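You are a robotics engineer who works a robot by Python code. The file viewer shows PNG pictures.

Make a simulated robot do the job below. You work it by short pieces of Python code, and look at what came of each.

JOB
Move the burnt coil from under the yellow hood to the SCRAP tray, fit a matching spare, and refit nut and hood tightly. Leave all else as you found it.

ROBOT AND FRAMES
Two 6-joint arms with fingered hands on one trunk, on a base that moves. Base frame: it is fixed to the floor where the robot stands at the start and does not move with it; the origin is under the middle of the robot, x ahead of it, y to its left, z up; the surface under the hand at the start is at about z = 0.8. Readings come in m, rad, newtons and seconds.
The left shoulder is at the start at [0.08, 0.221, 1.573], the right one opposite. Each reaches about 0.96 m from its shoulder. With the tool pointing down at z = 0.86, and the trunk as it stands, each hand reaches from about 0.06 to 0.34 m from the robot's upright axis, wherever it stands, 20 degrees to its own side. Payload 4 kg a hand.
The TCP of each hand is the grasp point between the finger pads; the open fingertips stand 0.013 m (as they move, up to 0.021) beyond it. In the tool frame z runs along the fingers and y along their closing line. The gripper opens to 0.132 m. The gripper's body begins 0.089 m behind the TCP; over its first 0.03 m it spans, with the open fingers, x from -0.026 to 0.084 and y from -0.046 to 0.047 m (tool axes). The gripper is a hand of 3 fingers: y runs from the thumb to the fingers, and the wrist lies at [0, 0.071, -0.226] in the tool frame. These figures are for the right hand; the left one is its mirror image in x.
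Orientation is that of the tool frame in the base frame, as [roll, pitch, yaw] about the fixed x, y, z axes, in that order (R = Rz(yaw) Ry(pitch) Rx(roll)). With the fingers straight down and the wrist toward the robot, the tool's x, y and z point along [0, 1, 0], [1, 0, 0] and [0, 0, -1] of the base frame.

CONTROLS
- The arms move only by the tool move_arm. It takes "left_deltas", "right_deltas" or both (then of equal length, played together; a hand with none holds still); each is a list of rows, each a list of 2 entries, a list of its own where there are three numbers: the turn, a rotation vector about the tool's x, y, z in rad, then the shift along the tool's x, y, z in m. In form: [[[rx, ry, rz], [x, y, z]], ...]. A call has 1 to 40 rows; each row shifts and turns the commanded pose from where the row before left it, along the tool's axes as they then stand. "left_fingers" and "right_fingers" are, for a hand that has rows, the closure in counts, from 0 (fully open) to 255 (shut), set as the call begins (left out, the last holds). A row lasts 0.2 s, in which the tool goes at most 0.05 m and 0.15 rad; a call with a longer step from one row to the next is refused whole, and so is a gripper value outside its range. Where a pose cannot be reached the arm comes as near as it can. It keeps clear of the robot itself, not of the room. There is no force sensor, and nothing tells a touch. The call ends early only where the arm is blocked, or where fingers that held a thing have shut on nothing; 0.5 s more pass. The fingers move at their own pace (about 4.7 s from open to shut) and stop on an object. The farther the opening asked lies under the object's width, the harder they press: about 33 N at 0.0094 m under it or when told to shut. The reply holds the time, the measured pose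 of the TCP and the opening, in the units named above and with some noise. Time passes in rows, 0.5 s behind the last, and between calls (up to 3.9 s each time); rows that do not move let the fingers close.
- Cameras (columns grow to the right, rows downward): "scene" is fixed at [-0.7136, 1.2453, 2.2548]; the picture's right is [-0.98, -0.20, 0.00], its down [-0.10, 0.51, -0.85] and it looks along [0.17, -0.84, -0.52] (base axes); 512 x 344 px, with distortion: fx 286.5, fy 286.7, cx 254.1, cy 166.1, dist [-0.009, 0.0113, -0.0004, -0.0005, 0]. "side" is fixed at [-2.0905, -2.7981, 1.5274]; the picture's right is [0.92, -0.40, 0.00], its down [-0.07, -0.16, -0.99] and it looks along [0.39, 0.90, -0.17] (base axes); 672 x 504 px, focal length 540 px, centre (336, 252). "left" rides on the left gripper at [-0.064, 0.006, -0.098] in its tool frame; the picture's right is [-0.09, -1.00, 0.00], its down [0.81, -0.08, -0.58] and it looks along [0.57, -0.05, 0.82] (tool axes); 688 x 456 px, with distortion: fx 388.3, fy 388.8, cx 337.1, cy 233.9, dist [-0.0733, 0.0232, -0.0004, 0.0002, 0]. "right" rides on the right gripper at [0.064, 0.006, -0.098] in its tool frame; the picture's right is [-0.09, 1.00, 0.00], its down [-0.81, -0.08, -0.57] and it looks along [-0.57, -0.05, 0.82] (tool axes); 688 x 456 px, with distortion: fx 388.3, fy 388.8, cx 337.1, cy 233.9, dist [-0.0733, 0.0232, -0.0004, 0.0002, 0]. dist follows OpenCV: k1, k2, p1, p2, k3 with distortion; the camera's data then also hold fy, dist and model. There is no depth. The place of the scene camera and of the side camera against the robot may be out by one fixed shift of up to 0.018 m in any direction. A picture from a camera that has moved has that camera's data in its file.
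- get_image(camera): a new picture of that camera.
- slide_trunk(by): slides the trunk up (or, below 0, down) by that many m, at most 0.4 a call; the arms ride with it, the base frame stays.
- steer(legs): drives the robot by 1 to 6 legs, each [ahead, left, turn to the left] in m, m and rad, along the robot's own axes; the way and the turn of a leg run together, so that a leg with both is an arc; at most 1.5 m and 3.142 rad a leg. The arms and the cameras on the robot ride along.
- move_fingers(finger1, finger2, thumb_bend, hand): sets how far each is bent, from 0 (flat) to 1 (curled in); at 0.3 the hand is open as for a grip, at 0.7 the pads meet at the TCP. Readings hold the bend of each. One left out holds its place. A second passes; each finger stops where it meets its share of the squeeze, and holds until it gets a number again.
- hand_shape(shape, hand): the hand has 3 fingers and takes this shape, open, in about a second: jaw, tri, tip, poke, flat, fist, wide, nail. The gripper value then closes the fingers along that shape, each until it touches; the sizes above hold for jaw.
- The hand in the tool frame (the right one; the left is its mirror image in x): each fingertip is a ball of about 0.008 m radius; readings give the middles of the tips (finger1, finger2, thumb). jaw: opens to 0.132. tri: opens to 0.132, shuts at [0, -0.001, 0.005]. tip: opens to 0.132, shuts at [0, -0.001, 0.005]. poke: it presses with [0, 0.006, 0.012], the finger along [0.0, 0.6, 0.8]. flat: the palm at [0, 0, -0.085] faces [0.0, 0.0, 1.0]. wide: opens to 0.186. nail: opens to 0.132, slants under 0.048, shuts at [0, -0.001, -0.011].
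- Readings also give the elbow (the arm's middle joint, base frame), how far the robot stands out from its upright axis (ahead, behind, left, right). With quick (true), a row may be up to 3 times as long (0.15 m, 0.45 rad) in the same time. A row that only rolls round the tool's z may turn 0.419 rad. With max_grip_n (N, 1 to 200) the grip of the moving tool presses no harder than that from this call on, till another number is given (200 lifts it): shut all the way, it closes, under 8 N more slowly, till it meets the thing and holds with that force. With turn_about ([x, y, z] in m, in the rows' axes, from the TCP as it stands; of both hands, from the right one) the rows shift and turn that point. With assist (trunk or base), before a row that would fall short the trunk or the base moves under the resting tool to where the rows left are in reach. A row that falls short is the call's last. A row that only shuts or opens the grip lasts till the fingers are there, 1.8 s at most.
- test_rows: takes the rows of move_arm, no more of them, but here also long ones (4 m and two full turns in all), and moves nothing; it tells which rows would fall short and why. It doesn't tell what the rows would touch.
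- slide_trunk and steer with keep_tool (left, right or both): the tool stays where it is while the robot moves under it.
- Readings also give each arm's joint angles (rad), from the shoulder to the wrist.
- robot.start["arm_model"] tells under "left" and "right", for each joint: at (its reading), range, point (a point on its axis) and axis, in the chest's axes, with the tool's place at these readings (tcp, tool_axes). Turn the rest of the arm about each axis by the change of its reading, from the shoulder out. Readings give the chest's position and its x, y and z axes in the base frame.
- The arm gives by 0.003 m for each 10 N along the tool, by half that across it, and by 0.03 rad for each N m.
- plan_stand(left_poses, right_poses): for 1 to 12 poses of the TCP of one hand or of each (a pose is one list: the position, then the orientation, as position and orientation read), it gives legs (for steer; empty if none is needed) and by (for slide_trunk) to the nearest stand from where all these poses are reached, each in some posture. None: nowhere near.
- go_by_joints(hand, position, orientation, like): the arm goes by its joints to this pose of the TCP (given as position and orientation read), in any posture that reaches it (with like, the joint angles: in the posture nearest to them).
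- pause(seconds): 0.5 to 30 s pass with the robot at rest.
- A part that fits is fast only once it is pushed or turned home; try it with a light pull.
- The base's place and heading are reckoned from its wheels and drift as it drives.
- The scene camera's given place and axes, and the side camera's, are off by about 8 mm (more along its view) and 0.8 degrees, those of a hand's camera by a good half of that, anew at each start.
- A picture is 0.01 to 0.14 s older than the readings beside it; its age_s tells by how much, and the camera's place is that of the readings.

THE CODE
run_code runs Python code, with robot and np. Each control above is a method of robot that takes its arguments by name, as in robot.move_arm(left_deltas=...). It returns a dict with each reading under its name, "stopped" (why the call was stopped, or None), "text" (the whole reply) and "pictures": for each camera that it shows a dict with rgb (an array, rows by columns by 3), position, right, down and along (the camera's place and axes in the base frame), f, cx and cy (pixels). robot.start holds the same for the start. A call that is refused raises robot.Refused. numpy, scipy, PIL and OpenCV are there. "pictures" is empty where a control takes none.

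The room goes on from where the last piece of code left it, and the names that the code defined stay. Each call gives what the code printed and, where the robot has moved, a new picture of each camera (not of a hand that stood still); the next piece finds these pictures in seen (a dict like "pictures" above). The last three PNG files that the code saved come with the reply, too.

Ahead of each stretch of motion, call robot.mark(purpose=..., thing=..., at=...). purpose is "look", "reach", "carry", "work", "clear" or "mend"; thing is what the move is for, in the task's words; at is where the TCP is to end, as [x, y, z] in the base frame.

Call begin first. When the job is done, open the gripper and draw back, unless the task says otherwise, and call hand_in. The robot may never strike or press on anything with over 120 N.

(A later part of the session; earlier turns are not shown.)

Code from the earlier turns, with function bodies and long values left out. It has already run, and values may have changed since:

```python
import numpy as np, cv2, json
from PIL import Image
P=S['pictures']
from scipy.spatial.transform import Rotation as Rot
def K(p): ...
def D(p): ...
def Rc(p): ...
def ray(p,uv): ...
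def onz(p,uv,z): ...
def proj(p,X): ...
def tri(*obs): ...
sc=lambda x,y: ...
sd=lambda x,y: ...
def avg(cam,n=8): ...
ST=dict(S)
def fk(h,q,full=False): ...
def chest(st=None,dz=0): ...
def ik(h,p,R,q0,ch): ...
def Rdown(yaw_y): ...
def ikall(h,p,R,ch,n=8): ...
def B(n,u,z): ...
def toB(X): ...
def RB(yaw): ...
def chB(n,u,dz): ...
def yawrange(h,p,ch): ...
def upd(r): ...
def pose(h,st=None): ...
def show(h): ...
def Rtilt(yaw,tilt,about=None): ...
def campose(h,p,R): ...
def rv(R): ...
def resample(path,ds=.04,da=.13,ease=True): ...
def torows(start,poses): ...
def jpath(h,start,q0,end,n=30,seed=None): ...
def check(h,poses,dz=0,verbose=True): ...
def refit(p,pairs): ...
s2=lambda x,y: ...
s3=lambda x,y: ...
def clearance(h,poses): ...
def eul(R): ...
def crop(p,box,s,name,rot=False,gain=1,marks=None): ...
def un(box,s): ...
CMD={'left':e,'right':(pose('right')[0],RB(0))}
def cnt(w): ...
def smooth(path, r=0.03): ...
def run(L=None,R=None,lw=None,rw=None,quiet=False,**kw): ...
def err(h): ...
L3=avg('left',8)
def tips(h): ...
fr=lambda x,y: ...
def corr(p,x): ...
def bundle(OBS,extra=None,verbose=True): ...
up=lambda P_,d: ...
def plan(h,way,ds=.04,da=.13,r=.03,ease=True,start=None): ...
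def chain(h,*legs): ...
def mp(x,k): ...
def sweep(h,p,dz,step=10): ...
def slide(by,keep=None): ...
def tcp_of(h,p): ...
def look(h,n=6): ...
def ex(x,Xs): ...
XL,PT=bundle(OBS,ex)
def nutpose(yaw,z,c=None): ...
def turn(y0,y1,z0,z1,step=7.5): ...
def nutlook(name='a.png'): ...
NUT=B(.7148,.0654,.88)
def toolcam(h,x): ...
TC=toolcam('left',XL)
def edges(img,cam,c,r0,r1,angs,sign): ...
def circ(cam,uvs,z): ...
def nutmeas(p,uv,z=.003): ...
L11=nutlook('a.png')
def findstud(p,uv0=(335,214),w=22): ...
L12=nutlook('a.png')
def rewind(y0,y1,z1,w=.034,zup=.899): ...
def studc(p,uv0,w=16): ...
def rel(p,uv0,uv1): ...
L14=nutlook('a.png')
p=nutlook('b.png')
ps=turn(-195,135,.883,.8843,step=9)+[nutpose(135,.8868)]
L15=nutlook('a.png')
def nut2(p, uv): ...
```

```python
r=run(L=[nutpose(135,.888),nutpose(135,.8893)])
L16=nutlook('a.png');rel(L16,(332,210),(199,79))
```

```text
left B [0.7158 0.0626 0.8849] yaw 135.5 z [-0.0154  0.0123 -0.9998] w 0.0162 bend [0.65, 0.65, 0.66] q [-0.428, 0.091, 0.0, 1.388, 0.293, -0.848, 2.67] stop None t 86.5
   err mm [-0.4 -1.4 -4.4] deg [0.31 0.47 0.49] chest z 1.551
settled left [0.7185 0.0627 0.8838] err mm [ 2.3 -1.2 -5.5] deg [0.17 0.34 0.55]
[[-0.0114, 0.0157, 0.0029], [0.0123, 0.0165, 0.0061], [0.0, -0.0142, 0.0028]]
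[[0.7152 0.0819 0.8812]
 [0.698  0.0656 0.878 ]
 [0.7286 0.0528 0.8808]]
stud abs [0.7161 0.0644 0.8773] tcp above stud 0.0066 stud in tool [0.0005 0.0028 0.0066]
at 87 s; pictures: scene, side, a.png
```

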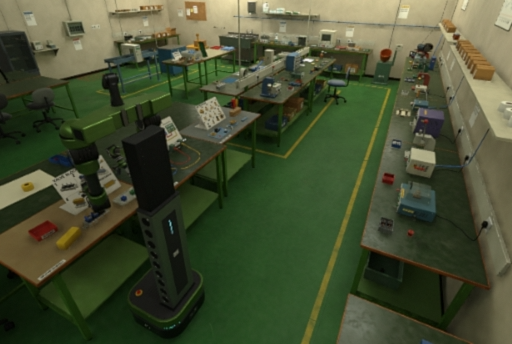

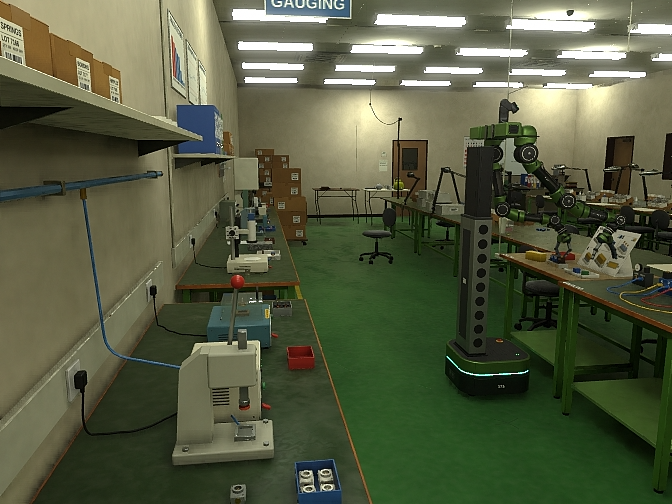

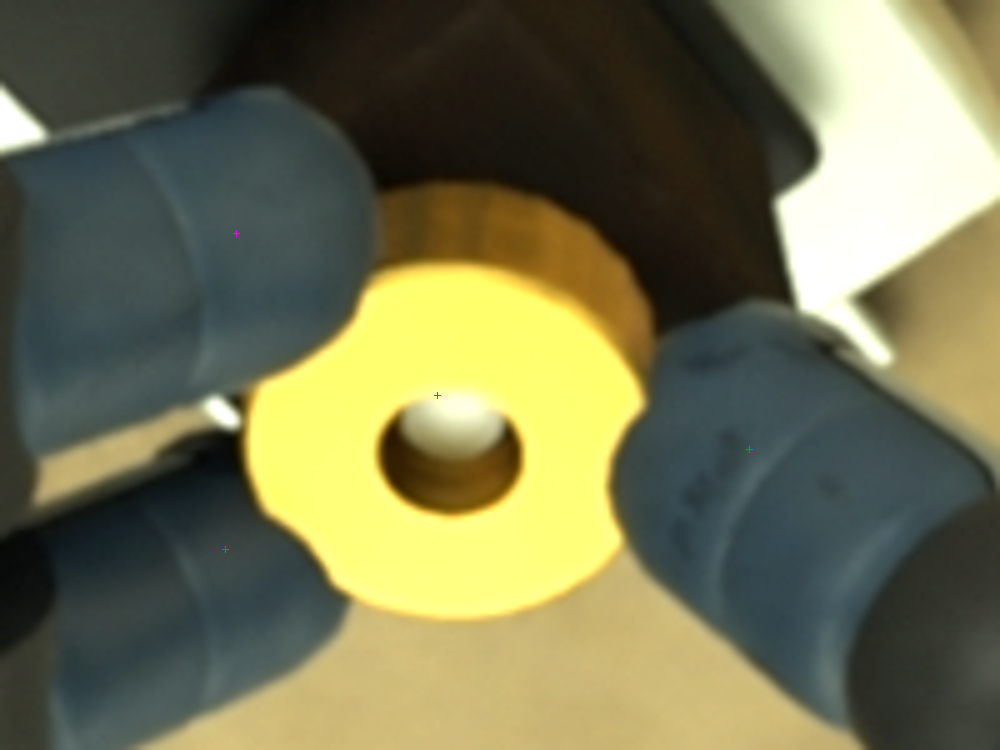

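```python
def rewind(y0,y1,z0,z1,w=.034,zup=.9):
    c=NUT.copy();c[2]=zup
    n=int(np.ceil(abs(y1-y0)/20))+1;wt=np.ones(n);wt[0]=wt[-1]=.5;s=np.cumsum(wt)/wt.sum()
    ps=[nutpose(y0,z0)]*4+[nutpose(y0,z0+.004),(c,RB(y0))]+[(c,RB(y0+(y1-y0)*a)) for a in s]+[nutpose(y1,z1+.006),nutpose(y1,z1+.002),nutpose(y1,z1)]
    return run(L=ps,lw=w,quiet=True)
def unscrew(zrel,zg):
    rewind(135,-195,zrel,zg,zup=max(.9,zg+.016))
    run(L=[nutpose(-195,zg)]*5,lw=0,max_grip_n=10,quiet=True)
    p=nutlook('b.png')
    run(L=turn(-195,135,zg+.0003,zg+.0025,step=9)+[nutpose(135,zg+.0055)])
    return nutlook('a.png')
L17=unscrew(.8855,.8848)
```

```text
settled left [0.7178 0.064  0.8832] err mm [ 1.1 -0.9 -1.6] deg [ 0.31 -0.12  0.5 ]
[[-0.0118, 0.0166, 0.0057], [0.0115, 0.0155, 0.0055], [0.0, -0.0153, 0.0028]]
[[0.7046 0.0796 0.8777]
 [0.6999 0.0568 0.8778]
 [0.7326 0.0602 0.8802]]
left B [0.7168 0.0623 0.8914] yaw 135.3 z [-0.009   0.0089 -0.9999] w 0.015 bend [0.66, 0.66, 0.65] q [-0.429, 0.084, 0.0, 1.412, 0.288, -0.859, 2.677] stop None t 102.6
   err mm [ 0.6 -1.7  1.1] deg [0.1  0.11 0.31] chest z 1.5515
settled left [0.7162 0.0631 0.8906] err mm [-0.1 -0.9  0.3] deg [0.12 0.01 0.41]
[[-0.012, 0.0153, 0.0055], [0.0125, 0.0149, 0.0049], [0.0, -0.0153, 0.0028]]
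[[0.7136 0.0825 0.8852]
 [0.6967 0.0647 0.8858]
 [0.727  0.0524 0.8876]]
at 103 s; pictures: scene, left, side, b.png, a.png
```

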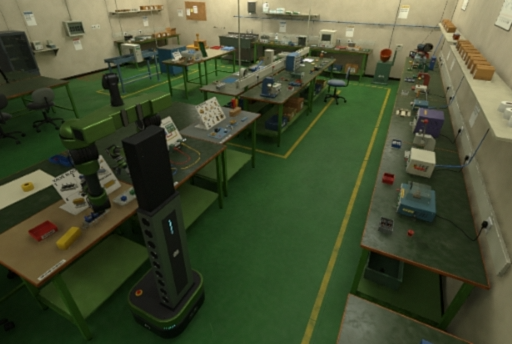

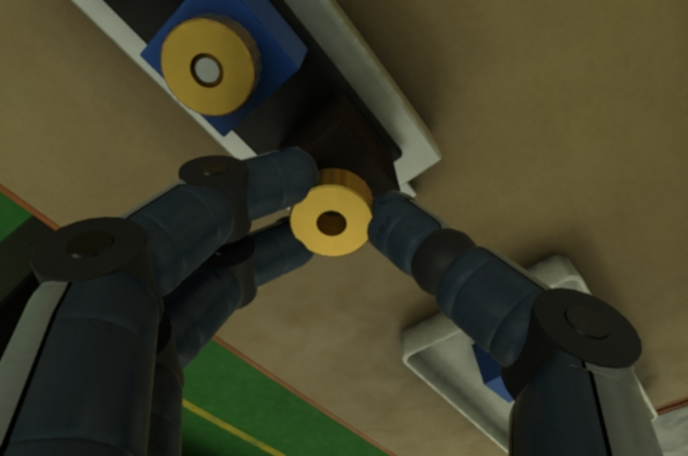

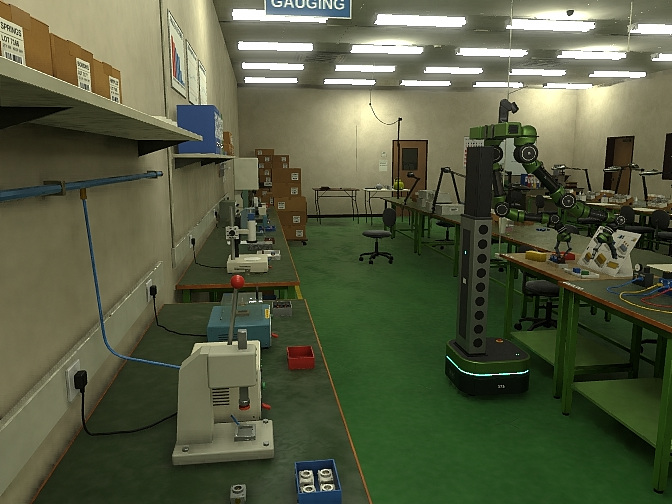

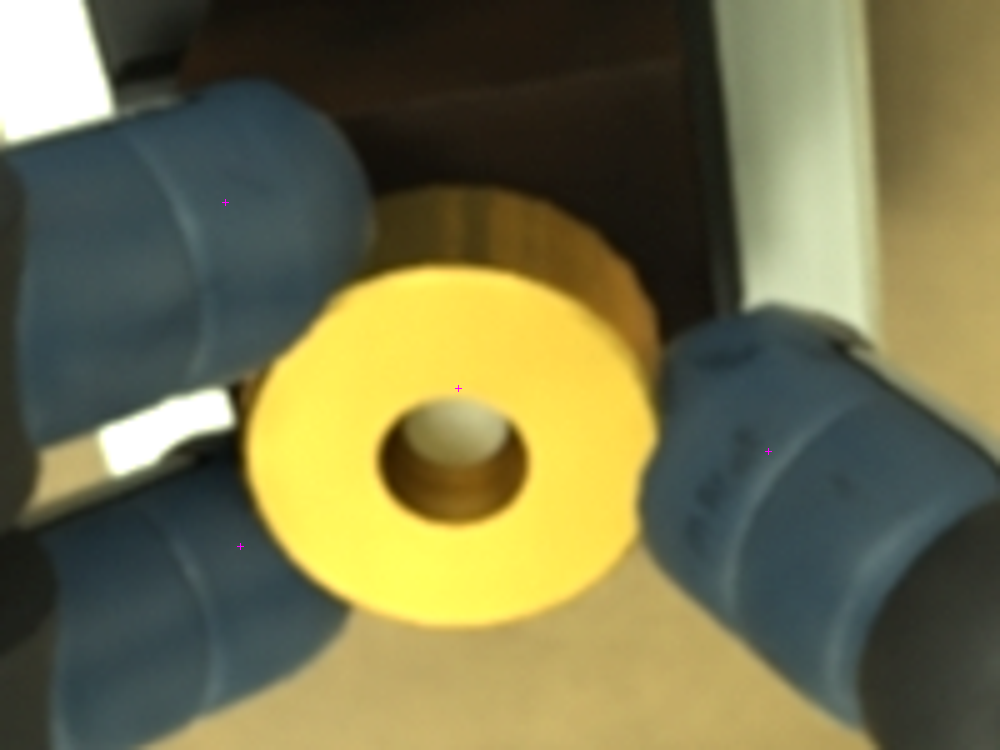

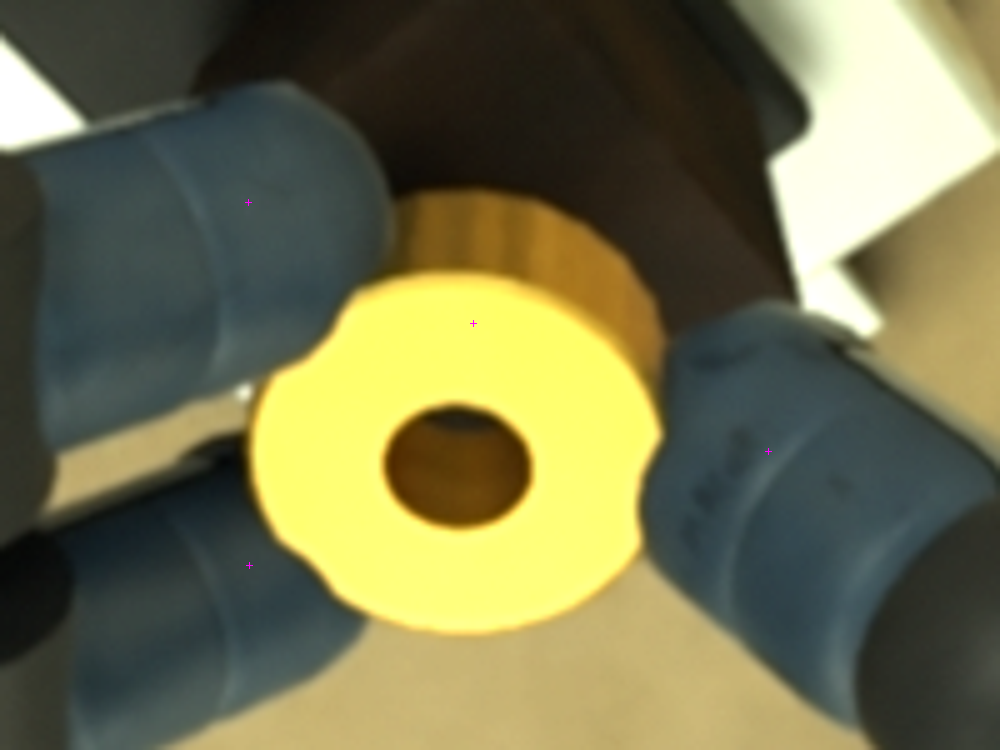

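```python
c3=corr(L3,XL);k6=un((240,280),6)
bl=toB([onz(c3,k6(*uv),.835) for uv in[(331,451),(540,451),(543,578),(342,577),(436,518)]]);print(bl)
print(toB([onz(P['right'],uv,.835) for uv in[(436,48),(495,55),(481,116),(423,111),(458,84)]]))
ND=B(.615,.16,.8)
psL=chain('left',([nutpose(135,.925),nutpose(110,.90,ND),nutpose(95,.828,ND)],dict(ds=.025,r=.02)),([nutpose(95,.8175,ND)],dict(ds=.005,ease=False)))
check('left',psL,verbose=False);print(len(psL))
for z in[.91,.89,.87,.85,.83]:
    print(z,[ikall('right',B(n_,u_,z),RB(5),chest(),1) for n_,u_ in[(.765,-.17),(.705,-.155)]])
for z in[.92,.91,.9,.88,.86,.85]: print(z,ikall('left',B(.715,.0655,z),RB(0),chest(),1))
```

```text
[[ 0.6868 -0.1191  0.835 ]
 [ 0.718  -0.1163  0.835 ]
 [ 0.7208 -0.1481  0.835 ]
 [ 0.6891 -0.1507  0.835 ]
 [ 0.7032 -0.1341  0.835 ]]
[[ 0.6867 -0.1188  0.835 ]
 [ 0.7176 -0.1163  0.835 ]
 [ 0.7221 -0.1478  0.835 ]
 [ 0.6895 -0.151   0.835 ]
 [ 0.7036 -0.1337  0.835 ]]
14
0.91 [[], []]
0.89 [[array([ 0.0045,  0.544 ,  0.    ,  0.733 , -0.066 , -1.9732, -0.098 ])], []]
0.87 [[array([ 0.0045,  0.5988,  0.    ,  0.5716, -0.0635, -1.8669, -0.0907])], []]
0.85 [[], [array([-0.0256,  0.3621,  0.    ,  0.9024, -0.0448, -1.9624, -0.0661])]]
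0.83 [[], [array([-0.0256,  0.4023,  0.    ,  0.7745, -0.0434, -1.8747, -0.062 ])]]
0.92 []
0.91 []
0.9 [array([-0.4114,  0.5012,  0.    ,  0.8361,  0.2861, -1.9779,  0.4401])]
0.88 [array([-0.4114,  0.5388,  0.    ,  0.7098,  0.2767, -1.8927,  0.4138])]
0.86 [array([-0.4114,  0.6013,  0.    ,  0.5332,  0.2683, -1.7828,  0.382 ])]
0.85 [array([-0.4114,  0.6614,  0.    ,  0.3851,  0.2643, -1.6978,  0.3585])]
at 103 s; pictures: none, as the robot has not moved
```

```python
CMD['right']=(CMD['right'][0],CMD['right'][1])
psR=plan('right',[(B(.762,-.15,.895),Rtilt(5,6))],ds=.012);check('right',psR[1:],verbose=False)
t=robot.test_rows(left_deltas=torows(CMD['left'],psL),right_deltas=torows(CMD['right'],psR+[psR[-1]]*(len(psL)-len(psR))));print(t['text'])
if 'would fall short' not in t['text']:
    robot.mark(purpose='carry',thing='nut',at=psL[-1][0].tolist())
    r=run(L=psL,R=psR,rw=.062)
    L18=nutlook('a.png')
```

```text
[ 0.783 -0.221  0.916] [ 0.04 -0.   -1.  ] [ 0.1   0.56  0.79 -0.09 -2.01 -0.15] FAIL 0.001
[ 0.78  -0.21   0.913] [ 0.05 -0.   -1.  ] [ 0.08  0.53  0.83 -0.09 -2.01 -0.14] FAIL 0.001
[ 0.776 -0.199  0.909] [ 0.06 -0.   -1.  ] [ 0.06  0.51  0.86 -0.08 -2.01 -0.12] FAIL 0.001
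right hand would fall short: row 3 (row 3: joint 5 at its end (1 is at the shoulder); short by 0.013 m and 0.017 rad; another posture of the arm reaches the last pose; with assist the robot looks for a place from which the rows are in reach)
left fingertips at the last pose, as now bent (base frame): [[0.649, 0.004, 0.812], [0.626, 0.008, 0.812], [0.632, -0.024, 0.813]]
right fingertips at the last pose, as now bent (base frame): [[0.77, -0.345, 0.9], [0.765, -0.368, 0.9], [0.622, -0.33, 0.885]]
at 103 s; pictures: scene, side
```

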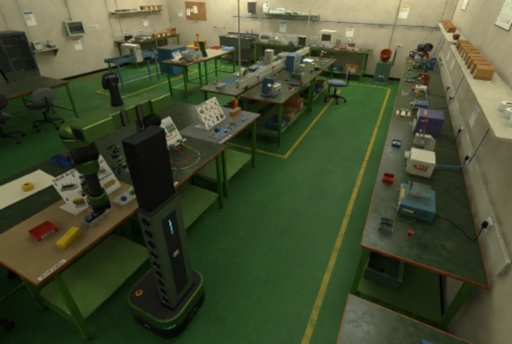

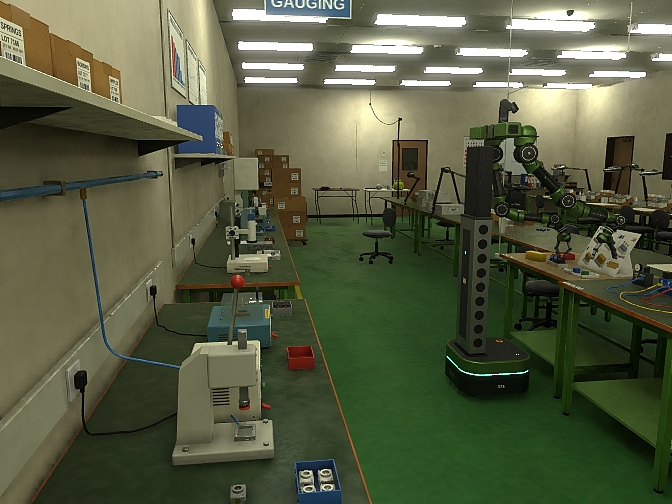

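```python
def go(L=None,R=None,**kw):
    n=max(len(L or []),len(R or []));a={}
    for h,ps in[('left',L),('right',R)]:
        if ps:a[h+'_deltas']=torows(CMD[h],list(ps)+[ps[-1]]*(n-len(ps)))
    t=robot.test_rows(**a)
    if 'would fall short' in t['text']: raise RuntimeError(t['text'])
    return run(L=L,R=R,**kw)
psR=plan('right',[(B(.793,-.235,.897),Rtilt(1,1)),(B(.762,-.145,.878),Rtilt(5,2))],ds=.012);check('right',psR[1:],verbose=False)
robot.mark(purpose='carry',thing='nut',at=psL[-1][0].tolist())
r=go(L=psL,R=psR,rw=.062)
L18=nutlook('a.png')
```

```text
left B [0.6144 0.159  0.8172] yaw 95.3 z [-0.0052  0.0132 -0.9999] w 0.015 bend [0.66, 0.66, 0.65] q [-0.176, -0.103, 0.0, 1.398, 0.716, -1.187, 1.6] stop None t 106.8
   err mm [-0.8  0.9 -0.3] deg [0.18 0.25 0.31] chest z 1.5522
right B [ 0.7586 -0.1459  0.8807] yaw 4.7 z [ 0.0287 -0.0007 -0.9996] w 0.0619 bend [0.51, 0.51, 0.51] q [-0.04, 0.483, 0.0, 0.815, -0.03, -1.965, -0.044] stop None t 106.8
   err mm [-3.4 -0.9  2.7] deg [-0.03  0.35 -0.33] chest z 1.5522
settled left [0.6145 0.1579 0.8171] err mm [-0.7 -0.1 -0.4] deg [0.13 0.19 0.44]
[[-0.012, 0.0153, 0.0055], [0.0125, 0.0149, 0.0049], [0.0, -0.0153, 0.0028]]
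[[0.625  0.1744 0.8118]
 [0.6006 0.1717 0.8125]
 [0.6159 0.1428 0.8141]]
at 107 s; pictures: scene, right, left, side, a.png
```

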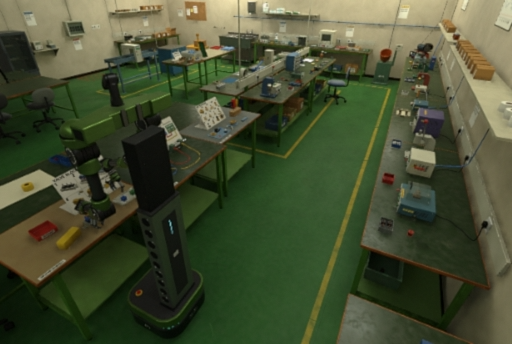

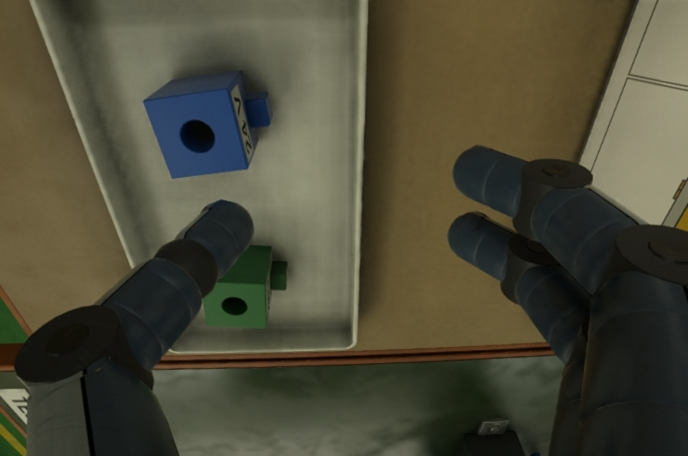

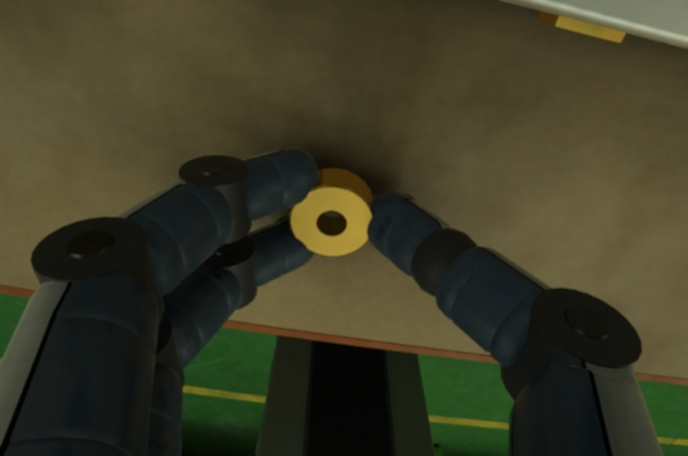

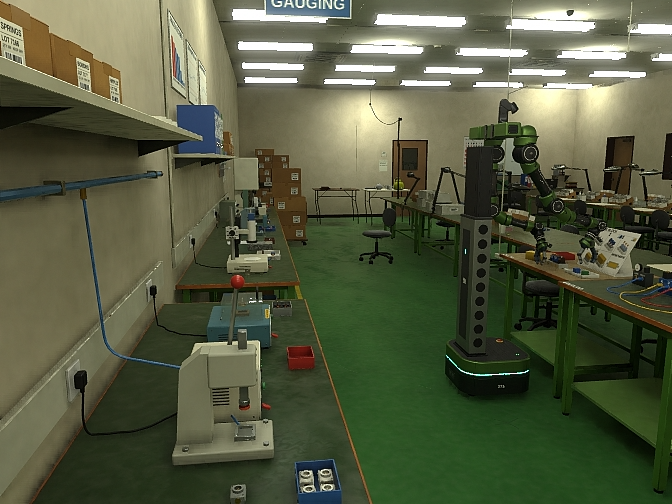

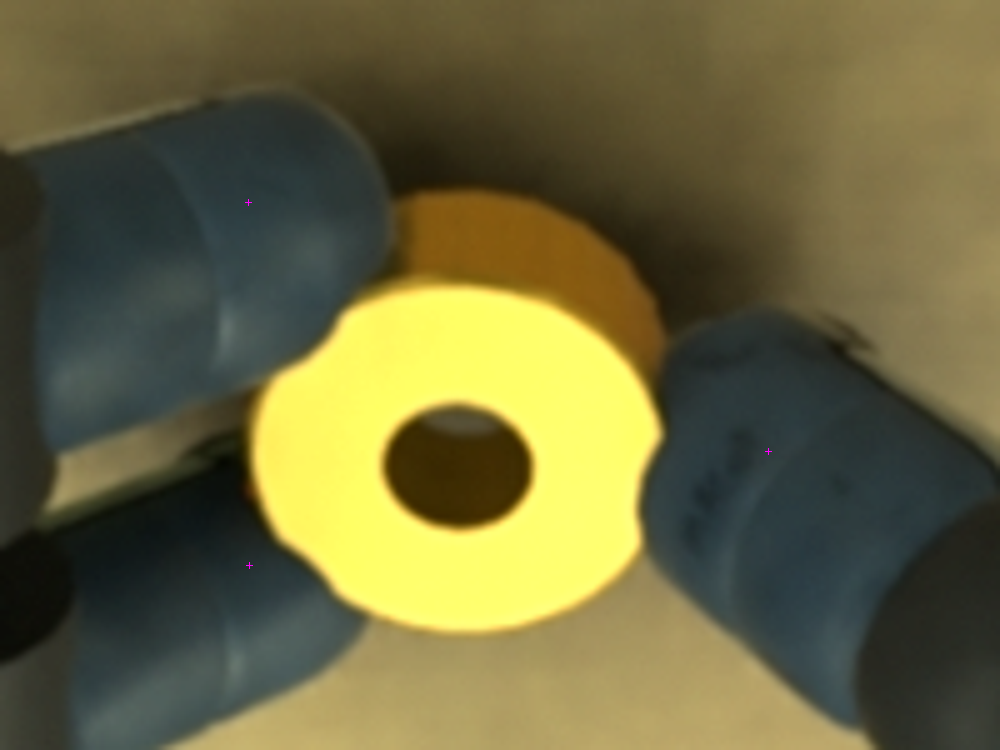

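```python
r=run(L=[nutpose(95,.8155,ND)])
robot.mark(purpose='clear',thing='nut',at=CMD['left'][0].tolist())
r=run(L=[CMD['left']],lw=.048)
L19=nutlook('a.png')
R2=look('right',8)
crop(R2,(130,55,290,195),7,'b.png',gain=2)
M=cv2.getPerspectiveTransform(np.float32([(248,168),(228,91),(242,70),(258,140)]),np.float32([(20,20),(340,20),(340,340),(20,340)]))
Image.fromarray(np.clip(cv2.warpPerspective(R2['rgb'],M,(360,360),flags=cv2.INTER_CUBIC)*2.5,0,255).astype(np.uint8)).save('c.png')
```

```text
left B [0.6147 0.1589 0.8157] yaw 95.3 z [-0.0052  0.0132 -0.9999] w 0.015 bend [0.66, 0.66, 0.65] q [-0.175, -0.103, 0.0, 1.389, 0.717, -1.183, 1.595] stop None t 107.4
   err mm [-0.4  0.9  0.2] deg [0.18 0.25 0.31] chest z 1.5522
left B [0.6147 0.1589 0.8158] yaw 95.3 z [-0.0052  0.0132 -0.9999] w 0.048 bend [0.55, 0.55, 0.55] q [-0.175, -0.103, 0.0, 1.391, 0.717, -1.183, 1.595] stop None t 108.8
   err mm [-0.4  0.9  0.3] deg [0.18 0.25 0.31] chest z 1.5522
settled left [0.6147 0.159  0.8155] err mm [-0.5  1.   0. ] deg [0.19 0.12 0.4 ]
[[-0.0116, 0.0315, 0.005], [0.0128, 0.0325, 0.0054], [-0.0004, -0.0331, 0.0038]]
[[0.6232 0.1916 0.8109]
 [0.5989 0.1903 0.8106]
 [0.6182 0.1262 0.8113]]
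settled right [ 0.7584 -0.1423  0.8808] err mm [-3.6  2.7  2.8] deg [ 0.21  0.51 -0.38]
at 109 s; pictures: scene, left, side, a.png, b.png, c.png
```

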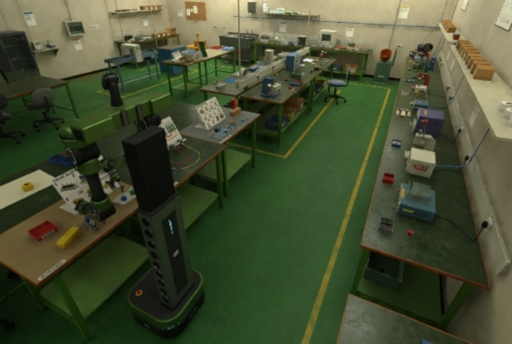

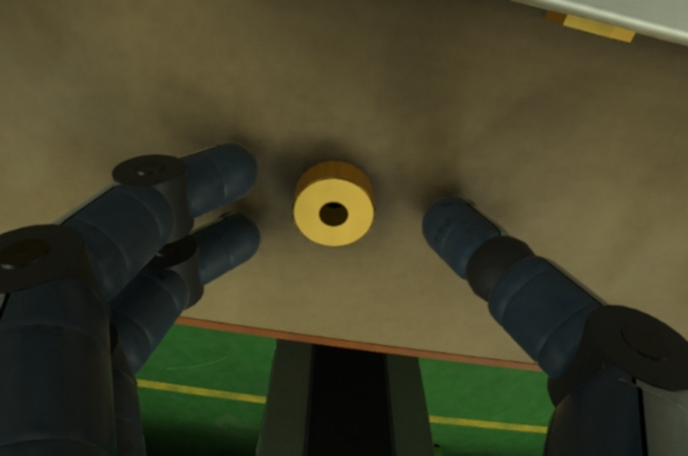

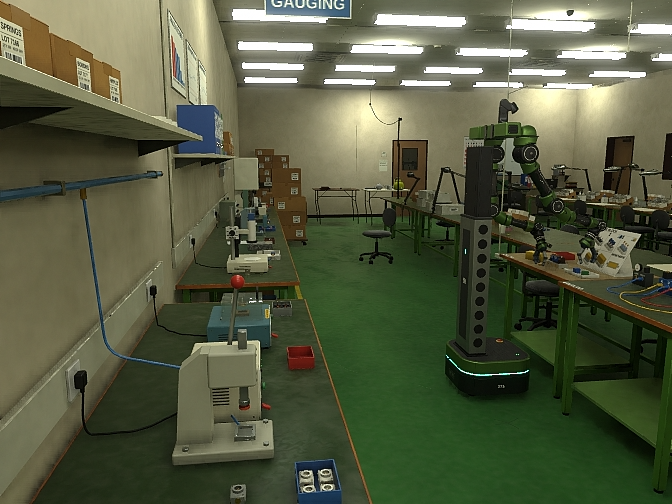

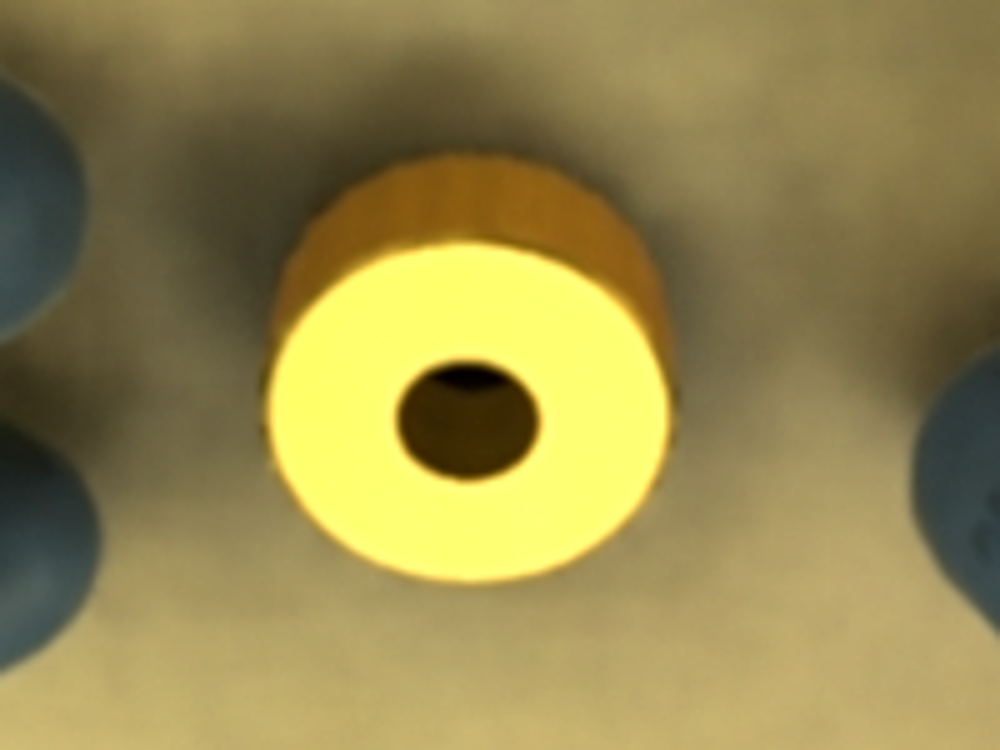

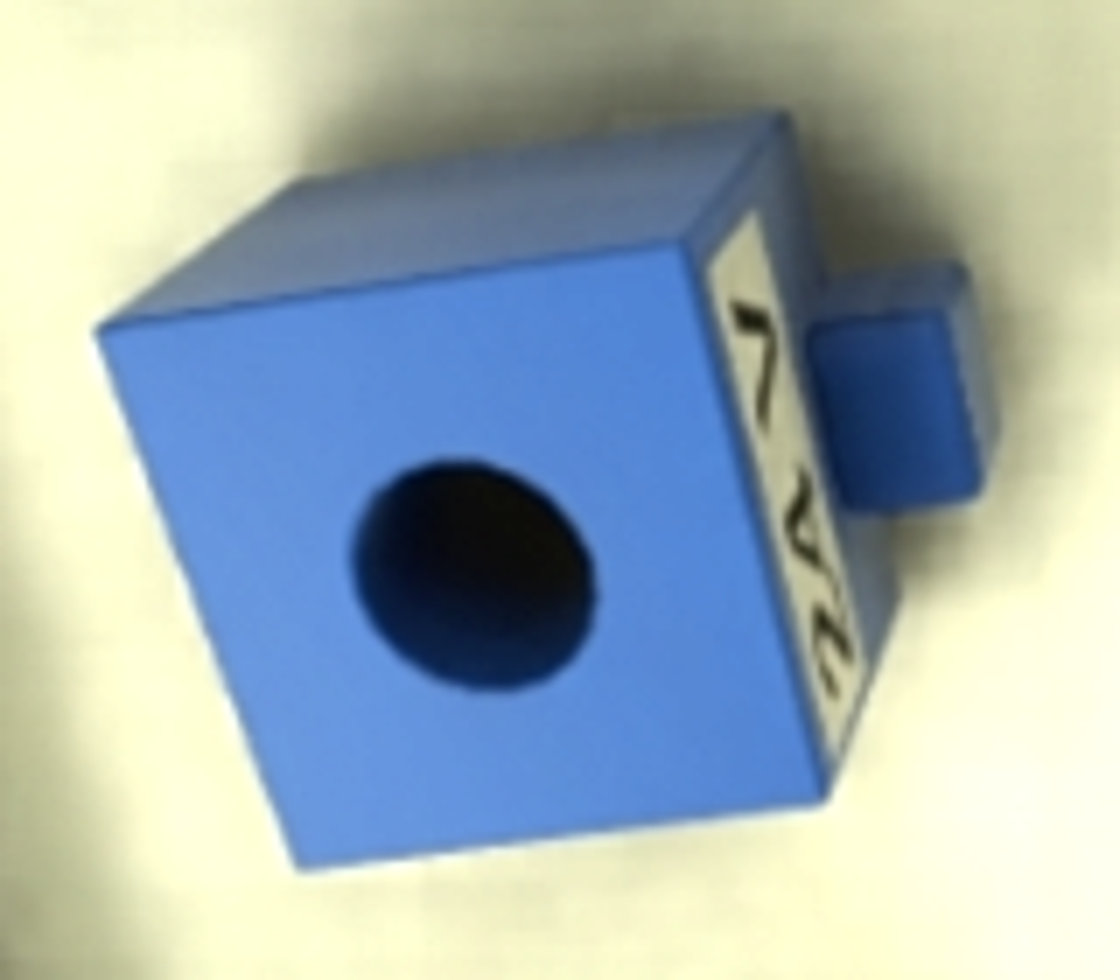

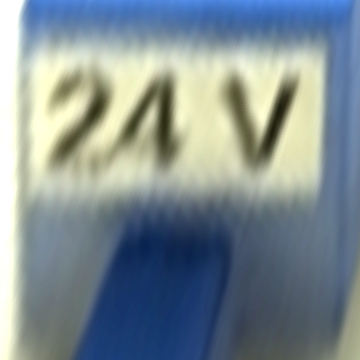

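```python
pm,Rm=pose('right');CMD['right']=((pm+R2['tcp'][0])/2,Rot.from_matrix([Rm,R2['tcp'][1]]).mean().as_matrix())
STEM=B(.7152,.0655,0)
at=lambda c,z,R:(np.array([c[0],c[1],z]),R)
psL=plan('left',[(B(.63,.15,.915),RB(80)),(B(.70,.08,.912),Rtilt(20,3)),at(STEM,.893,RB(0))],ds=.03,r=.02)
check('left',psL,verbose=False)
robot.mark(purpose='reach',thing='burnt coil',at=[STEM[0],STEM[1],.866])
r=go(L=psL,lw=.048)
L20=look('left');c=corr(L20,XL)
crop(L20,(200,80,480,340),4,'a.png',gain=2.2,marks=proj(c,[PT[k] for k in['nut0','nut1','c0FR','c0FL','c0BL','c1FR']]))
```

```text
left B [0.7169 0.0658 0.8909] yaw 0.3 z [-0.0006  0.006  -1.    ] w 0.0481 bend [0.55, 0.55, 0.55] q [-0.414, 0.504, 0.0, 0.81, 0.284, -1.951, 0.443] stop None t 112.4
   err mm [ 1.7  0.3 -2.1] deg [0.34 0.03 0.31] chest z 1.5521
settled left [0.7163 0.0653 0.8906] err mm [ 1.1 -0.2 -2.4] deg [0.21 0.15 0.36]
at 112 s; pictures: scene, left, side, a.png
```

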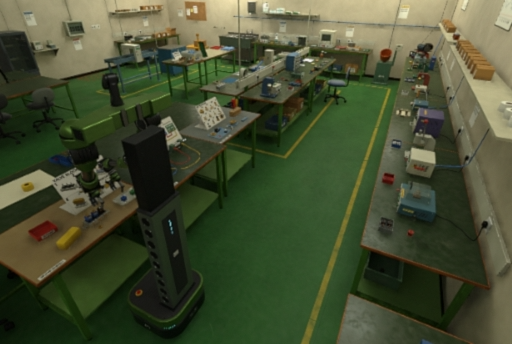

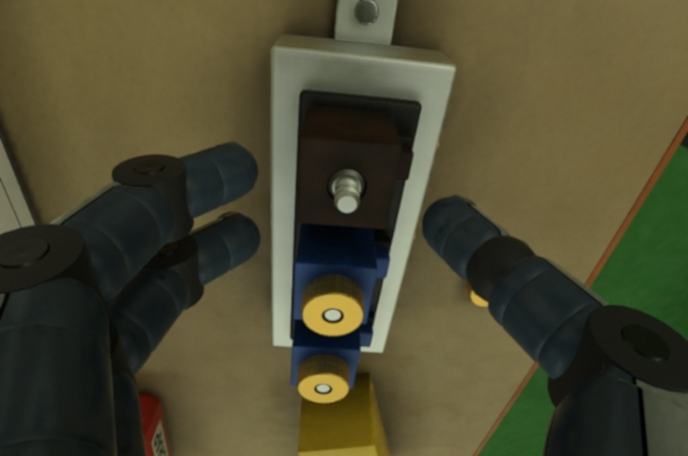

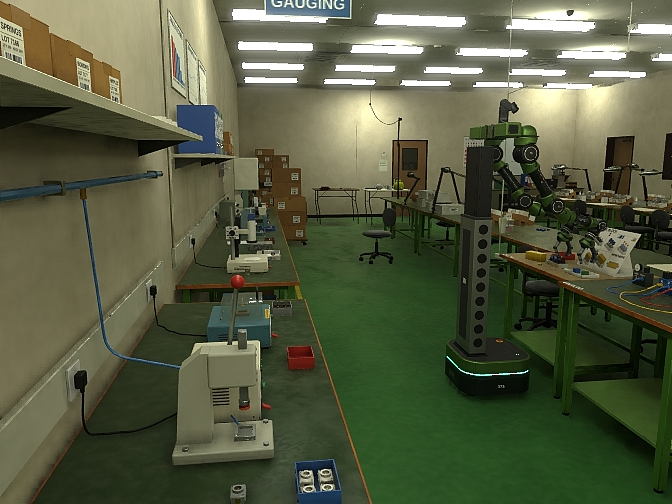

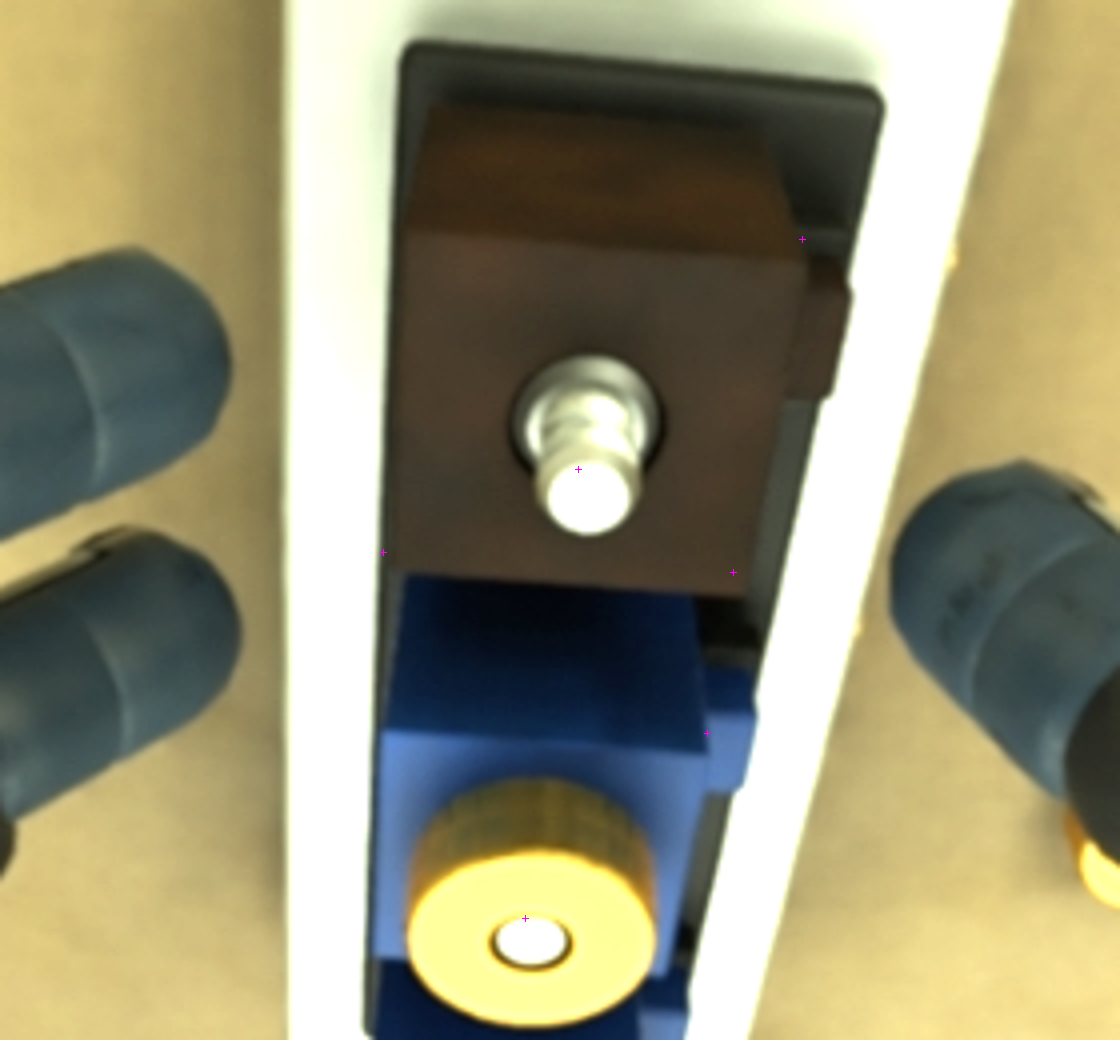

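```python
def rel2(p,a,b,X=None,d=.05):
    c=corr(p,XL if X is None else X);z=c['position'][2]-.1;A,Bq=onz(c,a,z),onz(c,b,z);s=d/np.linalg.norm(A-Bq);A=c['position']+(A-c['position'])*s;Bq=c['position']+(Bq-c['position'])*s
    v=toB(Bq-A);print('stud abs',toB(A),'rel tcp',toB(A-p['tcp'][0]),'row dir %.2f'%np.degrees(np.arctan2(-v[0],v[1])));return A-p['tcp'][0]
k=un((200,80),4);d=rel2(L20,k(588,496),k(531,941))
cg=CMD['left'][0]+d;print(toB(cg))
CG=(np.array([cg[0],cg[1],.8665]),RB(-.2))
r=go(L=plan('left',[CG],ds=.012))
r=run(L=[CG],lw=0,max_grip_n=14)
L21=look('left');print(ST['left_fingertips'])
crop(L21,(200,100,480,360),4,'a.png',gain=2.2)
```

```text
stud abs [0.7143 0.0664 0.8789] rel tcp [-0.002   0.0011 -0.0118] row dir -0.32
[0.7132 0.0666 0.8812]
left B [0.7144 0.0671 0.8651] yaw 0.4 z [-0.0006  0.006  -1.    ] w 0.0481 bend [0.55, 0.55, 0.55] q [-0.414, 0.55, 0.0, 0.648, 0.274, -1.84, 0.41] stop None t 113.8
   err mm [ 1.2  0.4 -1.4] deg [0.34 0.03 0.63] chest z 1.5521
left B [0.7145 0.0672 0.8652] yaw 0.4 z [ 0.0015  0.006  -1.    ] w 0.0289 bend [0.62, 0.62, 0.61] q [-0.414, 0.548, 0.0, 0.653, 0.274, -1.841, 0.41] stop None t 116.1
   err mm [ 1.3  0.6 -1.3] deg [ 0.34 -0.09  0.63] chest z 1.5521
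settled left [0.7145 0.0664 0.8647] err mm [ 1.3 -0.2 -1.8] deg [0.15 0.1  0.7 ]
[[-0.0118, 0.0224, 0.0054], [0.0125, 0.022, 0.0049], [-0.0001, -0.0226, 0.0027]]
at 116 s; pictures: scene, left, side, a.png
```

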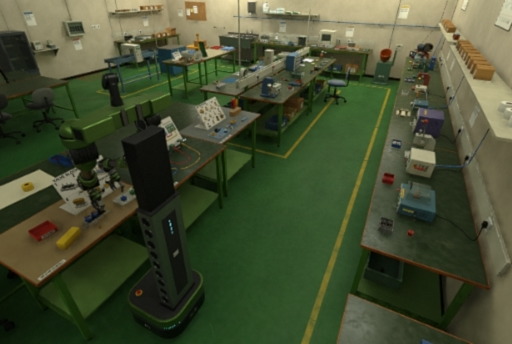

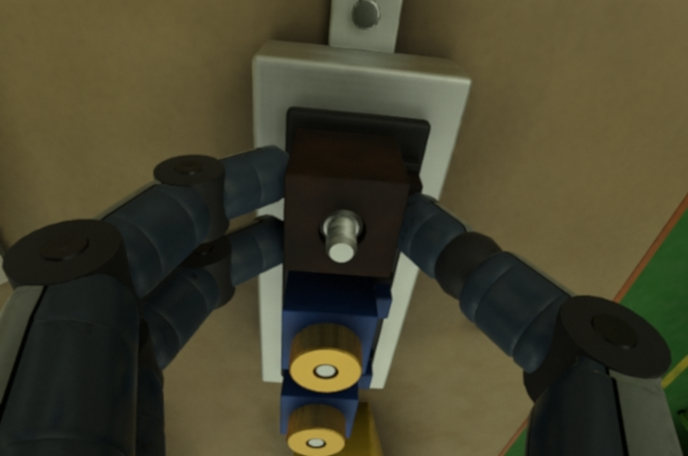

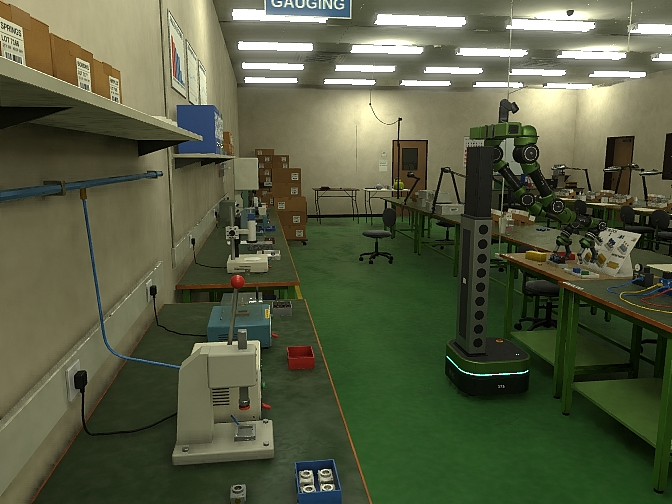

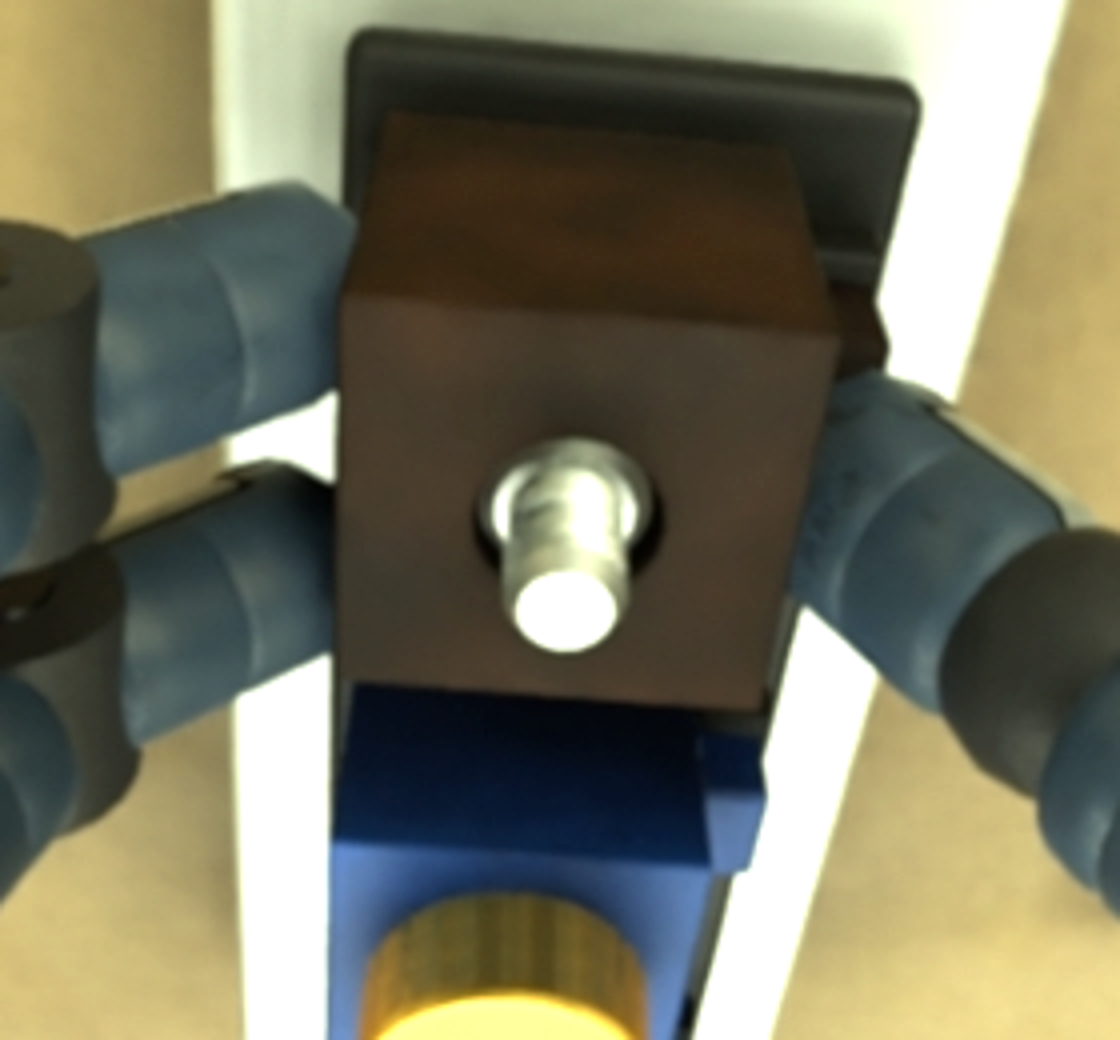

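```python
def about(pt,Rn,loc): return (pt-Rn@loc,Rn)
bot=np.array([0,0,.031]);b0=CG[0]+CG[1]@bot
ps=[up(CG,d) for d in[.003,.007,.013,.019,.025]]+[about(b0+[0,0,d],Rtilt(-.2,t),bot) for d,t in[(.031,.7),(.037,2.2),(.044,4),(.052,6),(.060,8)]]
check('left',ps)
robot.mark(purpose='work',thing='burnt coil',at=ps[-1][0].tolist())
r=go(L=ps[:3]);p=look('left',2)
if p['tcp'][0][2]>CMD['left'][0][2]-.004: r=go(L=ps[3:])
```

```text
[0.713 0.067 0.87 ] [ 0.  0. -1.] [-0.41  0.55  0.65  0.27 -1.85  0.4 ] 
[0.713 0.067 0.874] [ 0.  0. -1.] [-0.41  0.54  0.68  0.27 -1.87  0.4 ] 
[0.713 0.067 0.88 ] [ 0.  0. -1.] [-0.41  0.53  0.72  0.27 -1.9   0.41] 
[0.713 0.067 0.886] [ 0.  0. -1.] [-0.41  0.52  0.76  0.28 -1.92  0.42] 
[0.713 0.067 0.892] [ 0.  0. -1.] [-0.41  0.51  0.8   0.28 -1.95  0.43] 
[0.713 0.067 0.897] [ 0.01 -0.   -1.  ] [-0.41  0.48  0.86  0.28 -1.97  0.44] 
[0.712 0.067 0.903] [ 0.04  0.   -1.  ] [-0.42  0.45  0.94  0.28 -1.99  0.45] 
[0.711 0.067 0.91 ] [ 0.07  0.   -1.  ] [-0.43  0.41  1.02  0.27 -2.01  0.47] 
[0.71  0.067 0.918] [ 0.1  -0.   -0.99] [-0.43  0.38  1.1   0.26 -2.01  0.48] FAIL 0.003
[0.709 0.067 0.926] [ 0.14  0.   -0.99] [-0.44  0.35  1.17  0.25 -2.01  0.49] FAIL 0.006
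left B [0.714  0.0665 0.8784] yaw 0.4 z [ 0.0015  0.006  -1.    ] w 0.0289 bend [0.62, 0.62, 0.61] q [-0.415, 0.515, 0.0, 0.75, 0.279, -1.904, 0.431] stop None t 117.3
   err mm [ 0.8 -0.1 -1.1] deg [ 0.34 -0.09  0.63] chest z 1.5521
settled left [0.7142 0.066  0.8775] err mm [ 0.9 -0.6 -2. ] deg [0.15 0.12 0.81]
Traceback (most recent call last):
  File "code51", line 8, in <module>
    if p['tcp'][0][2]>CMD['left'][0][2]-.004: r=go(L=ps[3:])
                                                ~~^^^^^^^^^^
  File "code47", line 7, in go
    if 'would fall short' in t['text']: raise RuntimeError(t['text'])
                                        ^^^^^^^^^^^^^^^^^^^^^^^^^^^^^
RuntimeError: left hand would fall short: row 7 (row 7: joint 5 at its end (1 is at the shoulder); short by 0.01 m and 0.035 rad; no clear posture reaches the last pose from here; it does with the base 0.071 m ahead and 0.071 to the left; it does with the tool turned by [0.122, -0.227, 0.017] rad about the base axes; with assist the robot looks for a place from which the rows are in reach)
left fingertips at the last pose, as now bent (base frame): [[0.721, -0.139, 0.923], [0.727, -0.116, 0.923], [0.682, -0.116, 0.919]]
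at 117 s; pictures: scene, left, side
```

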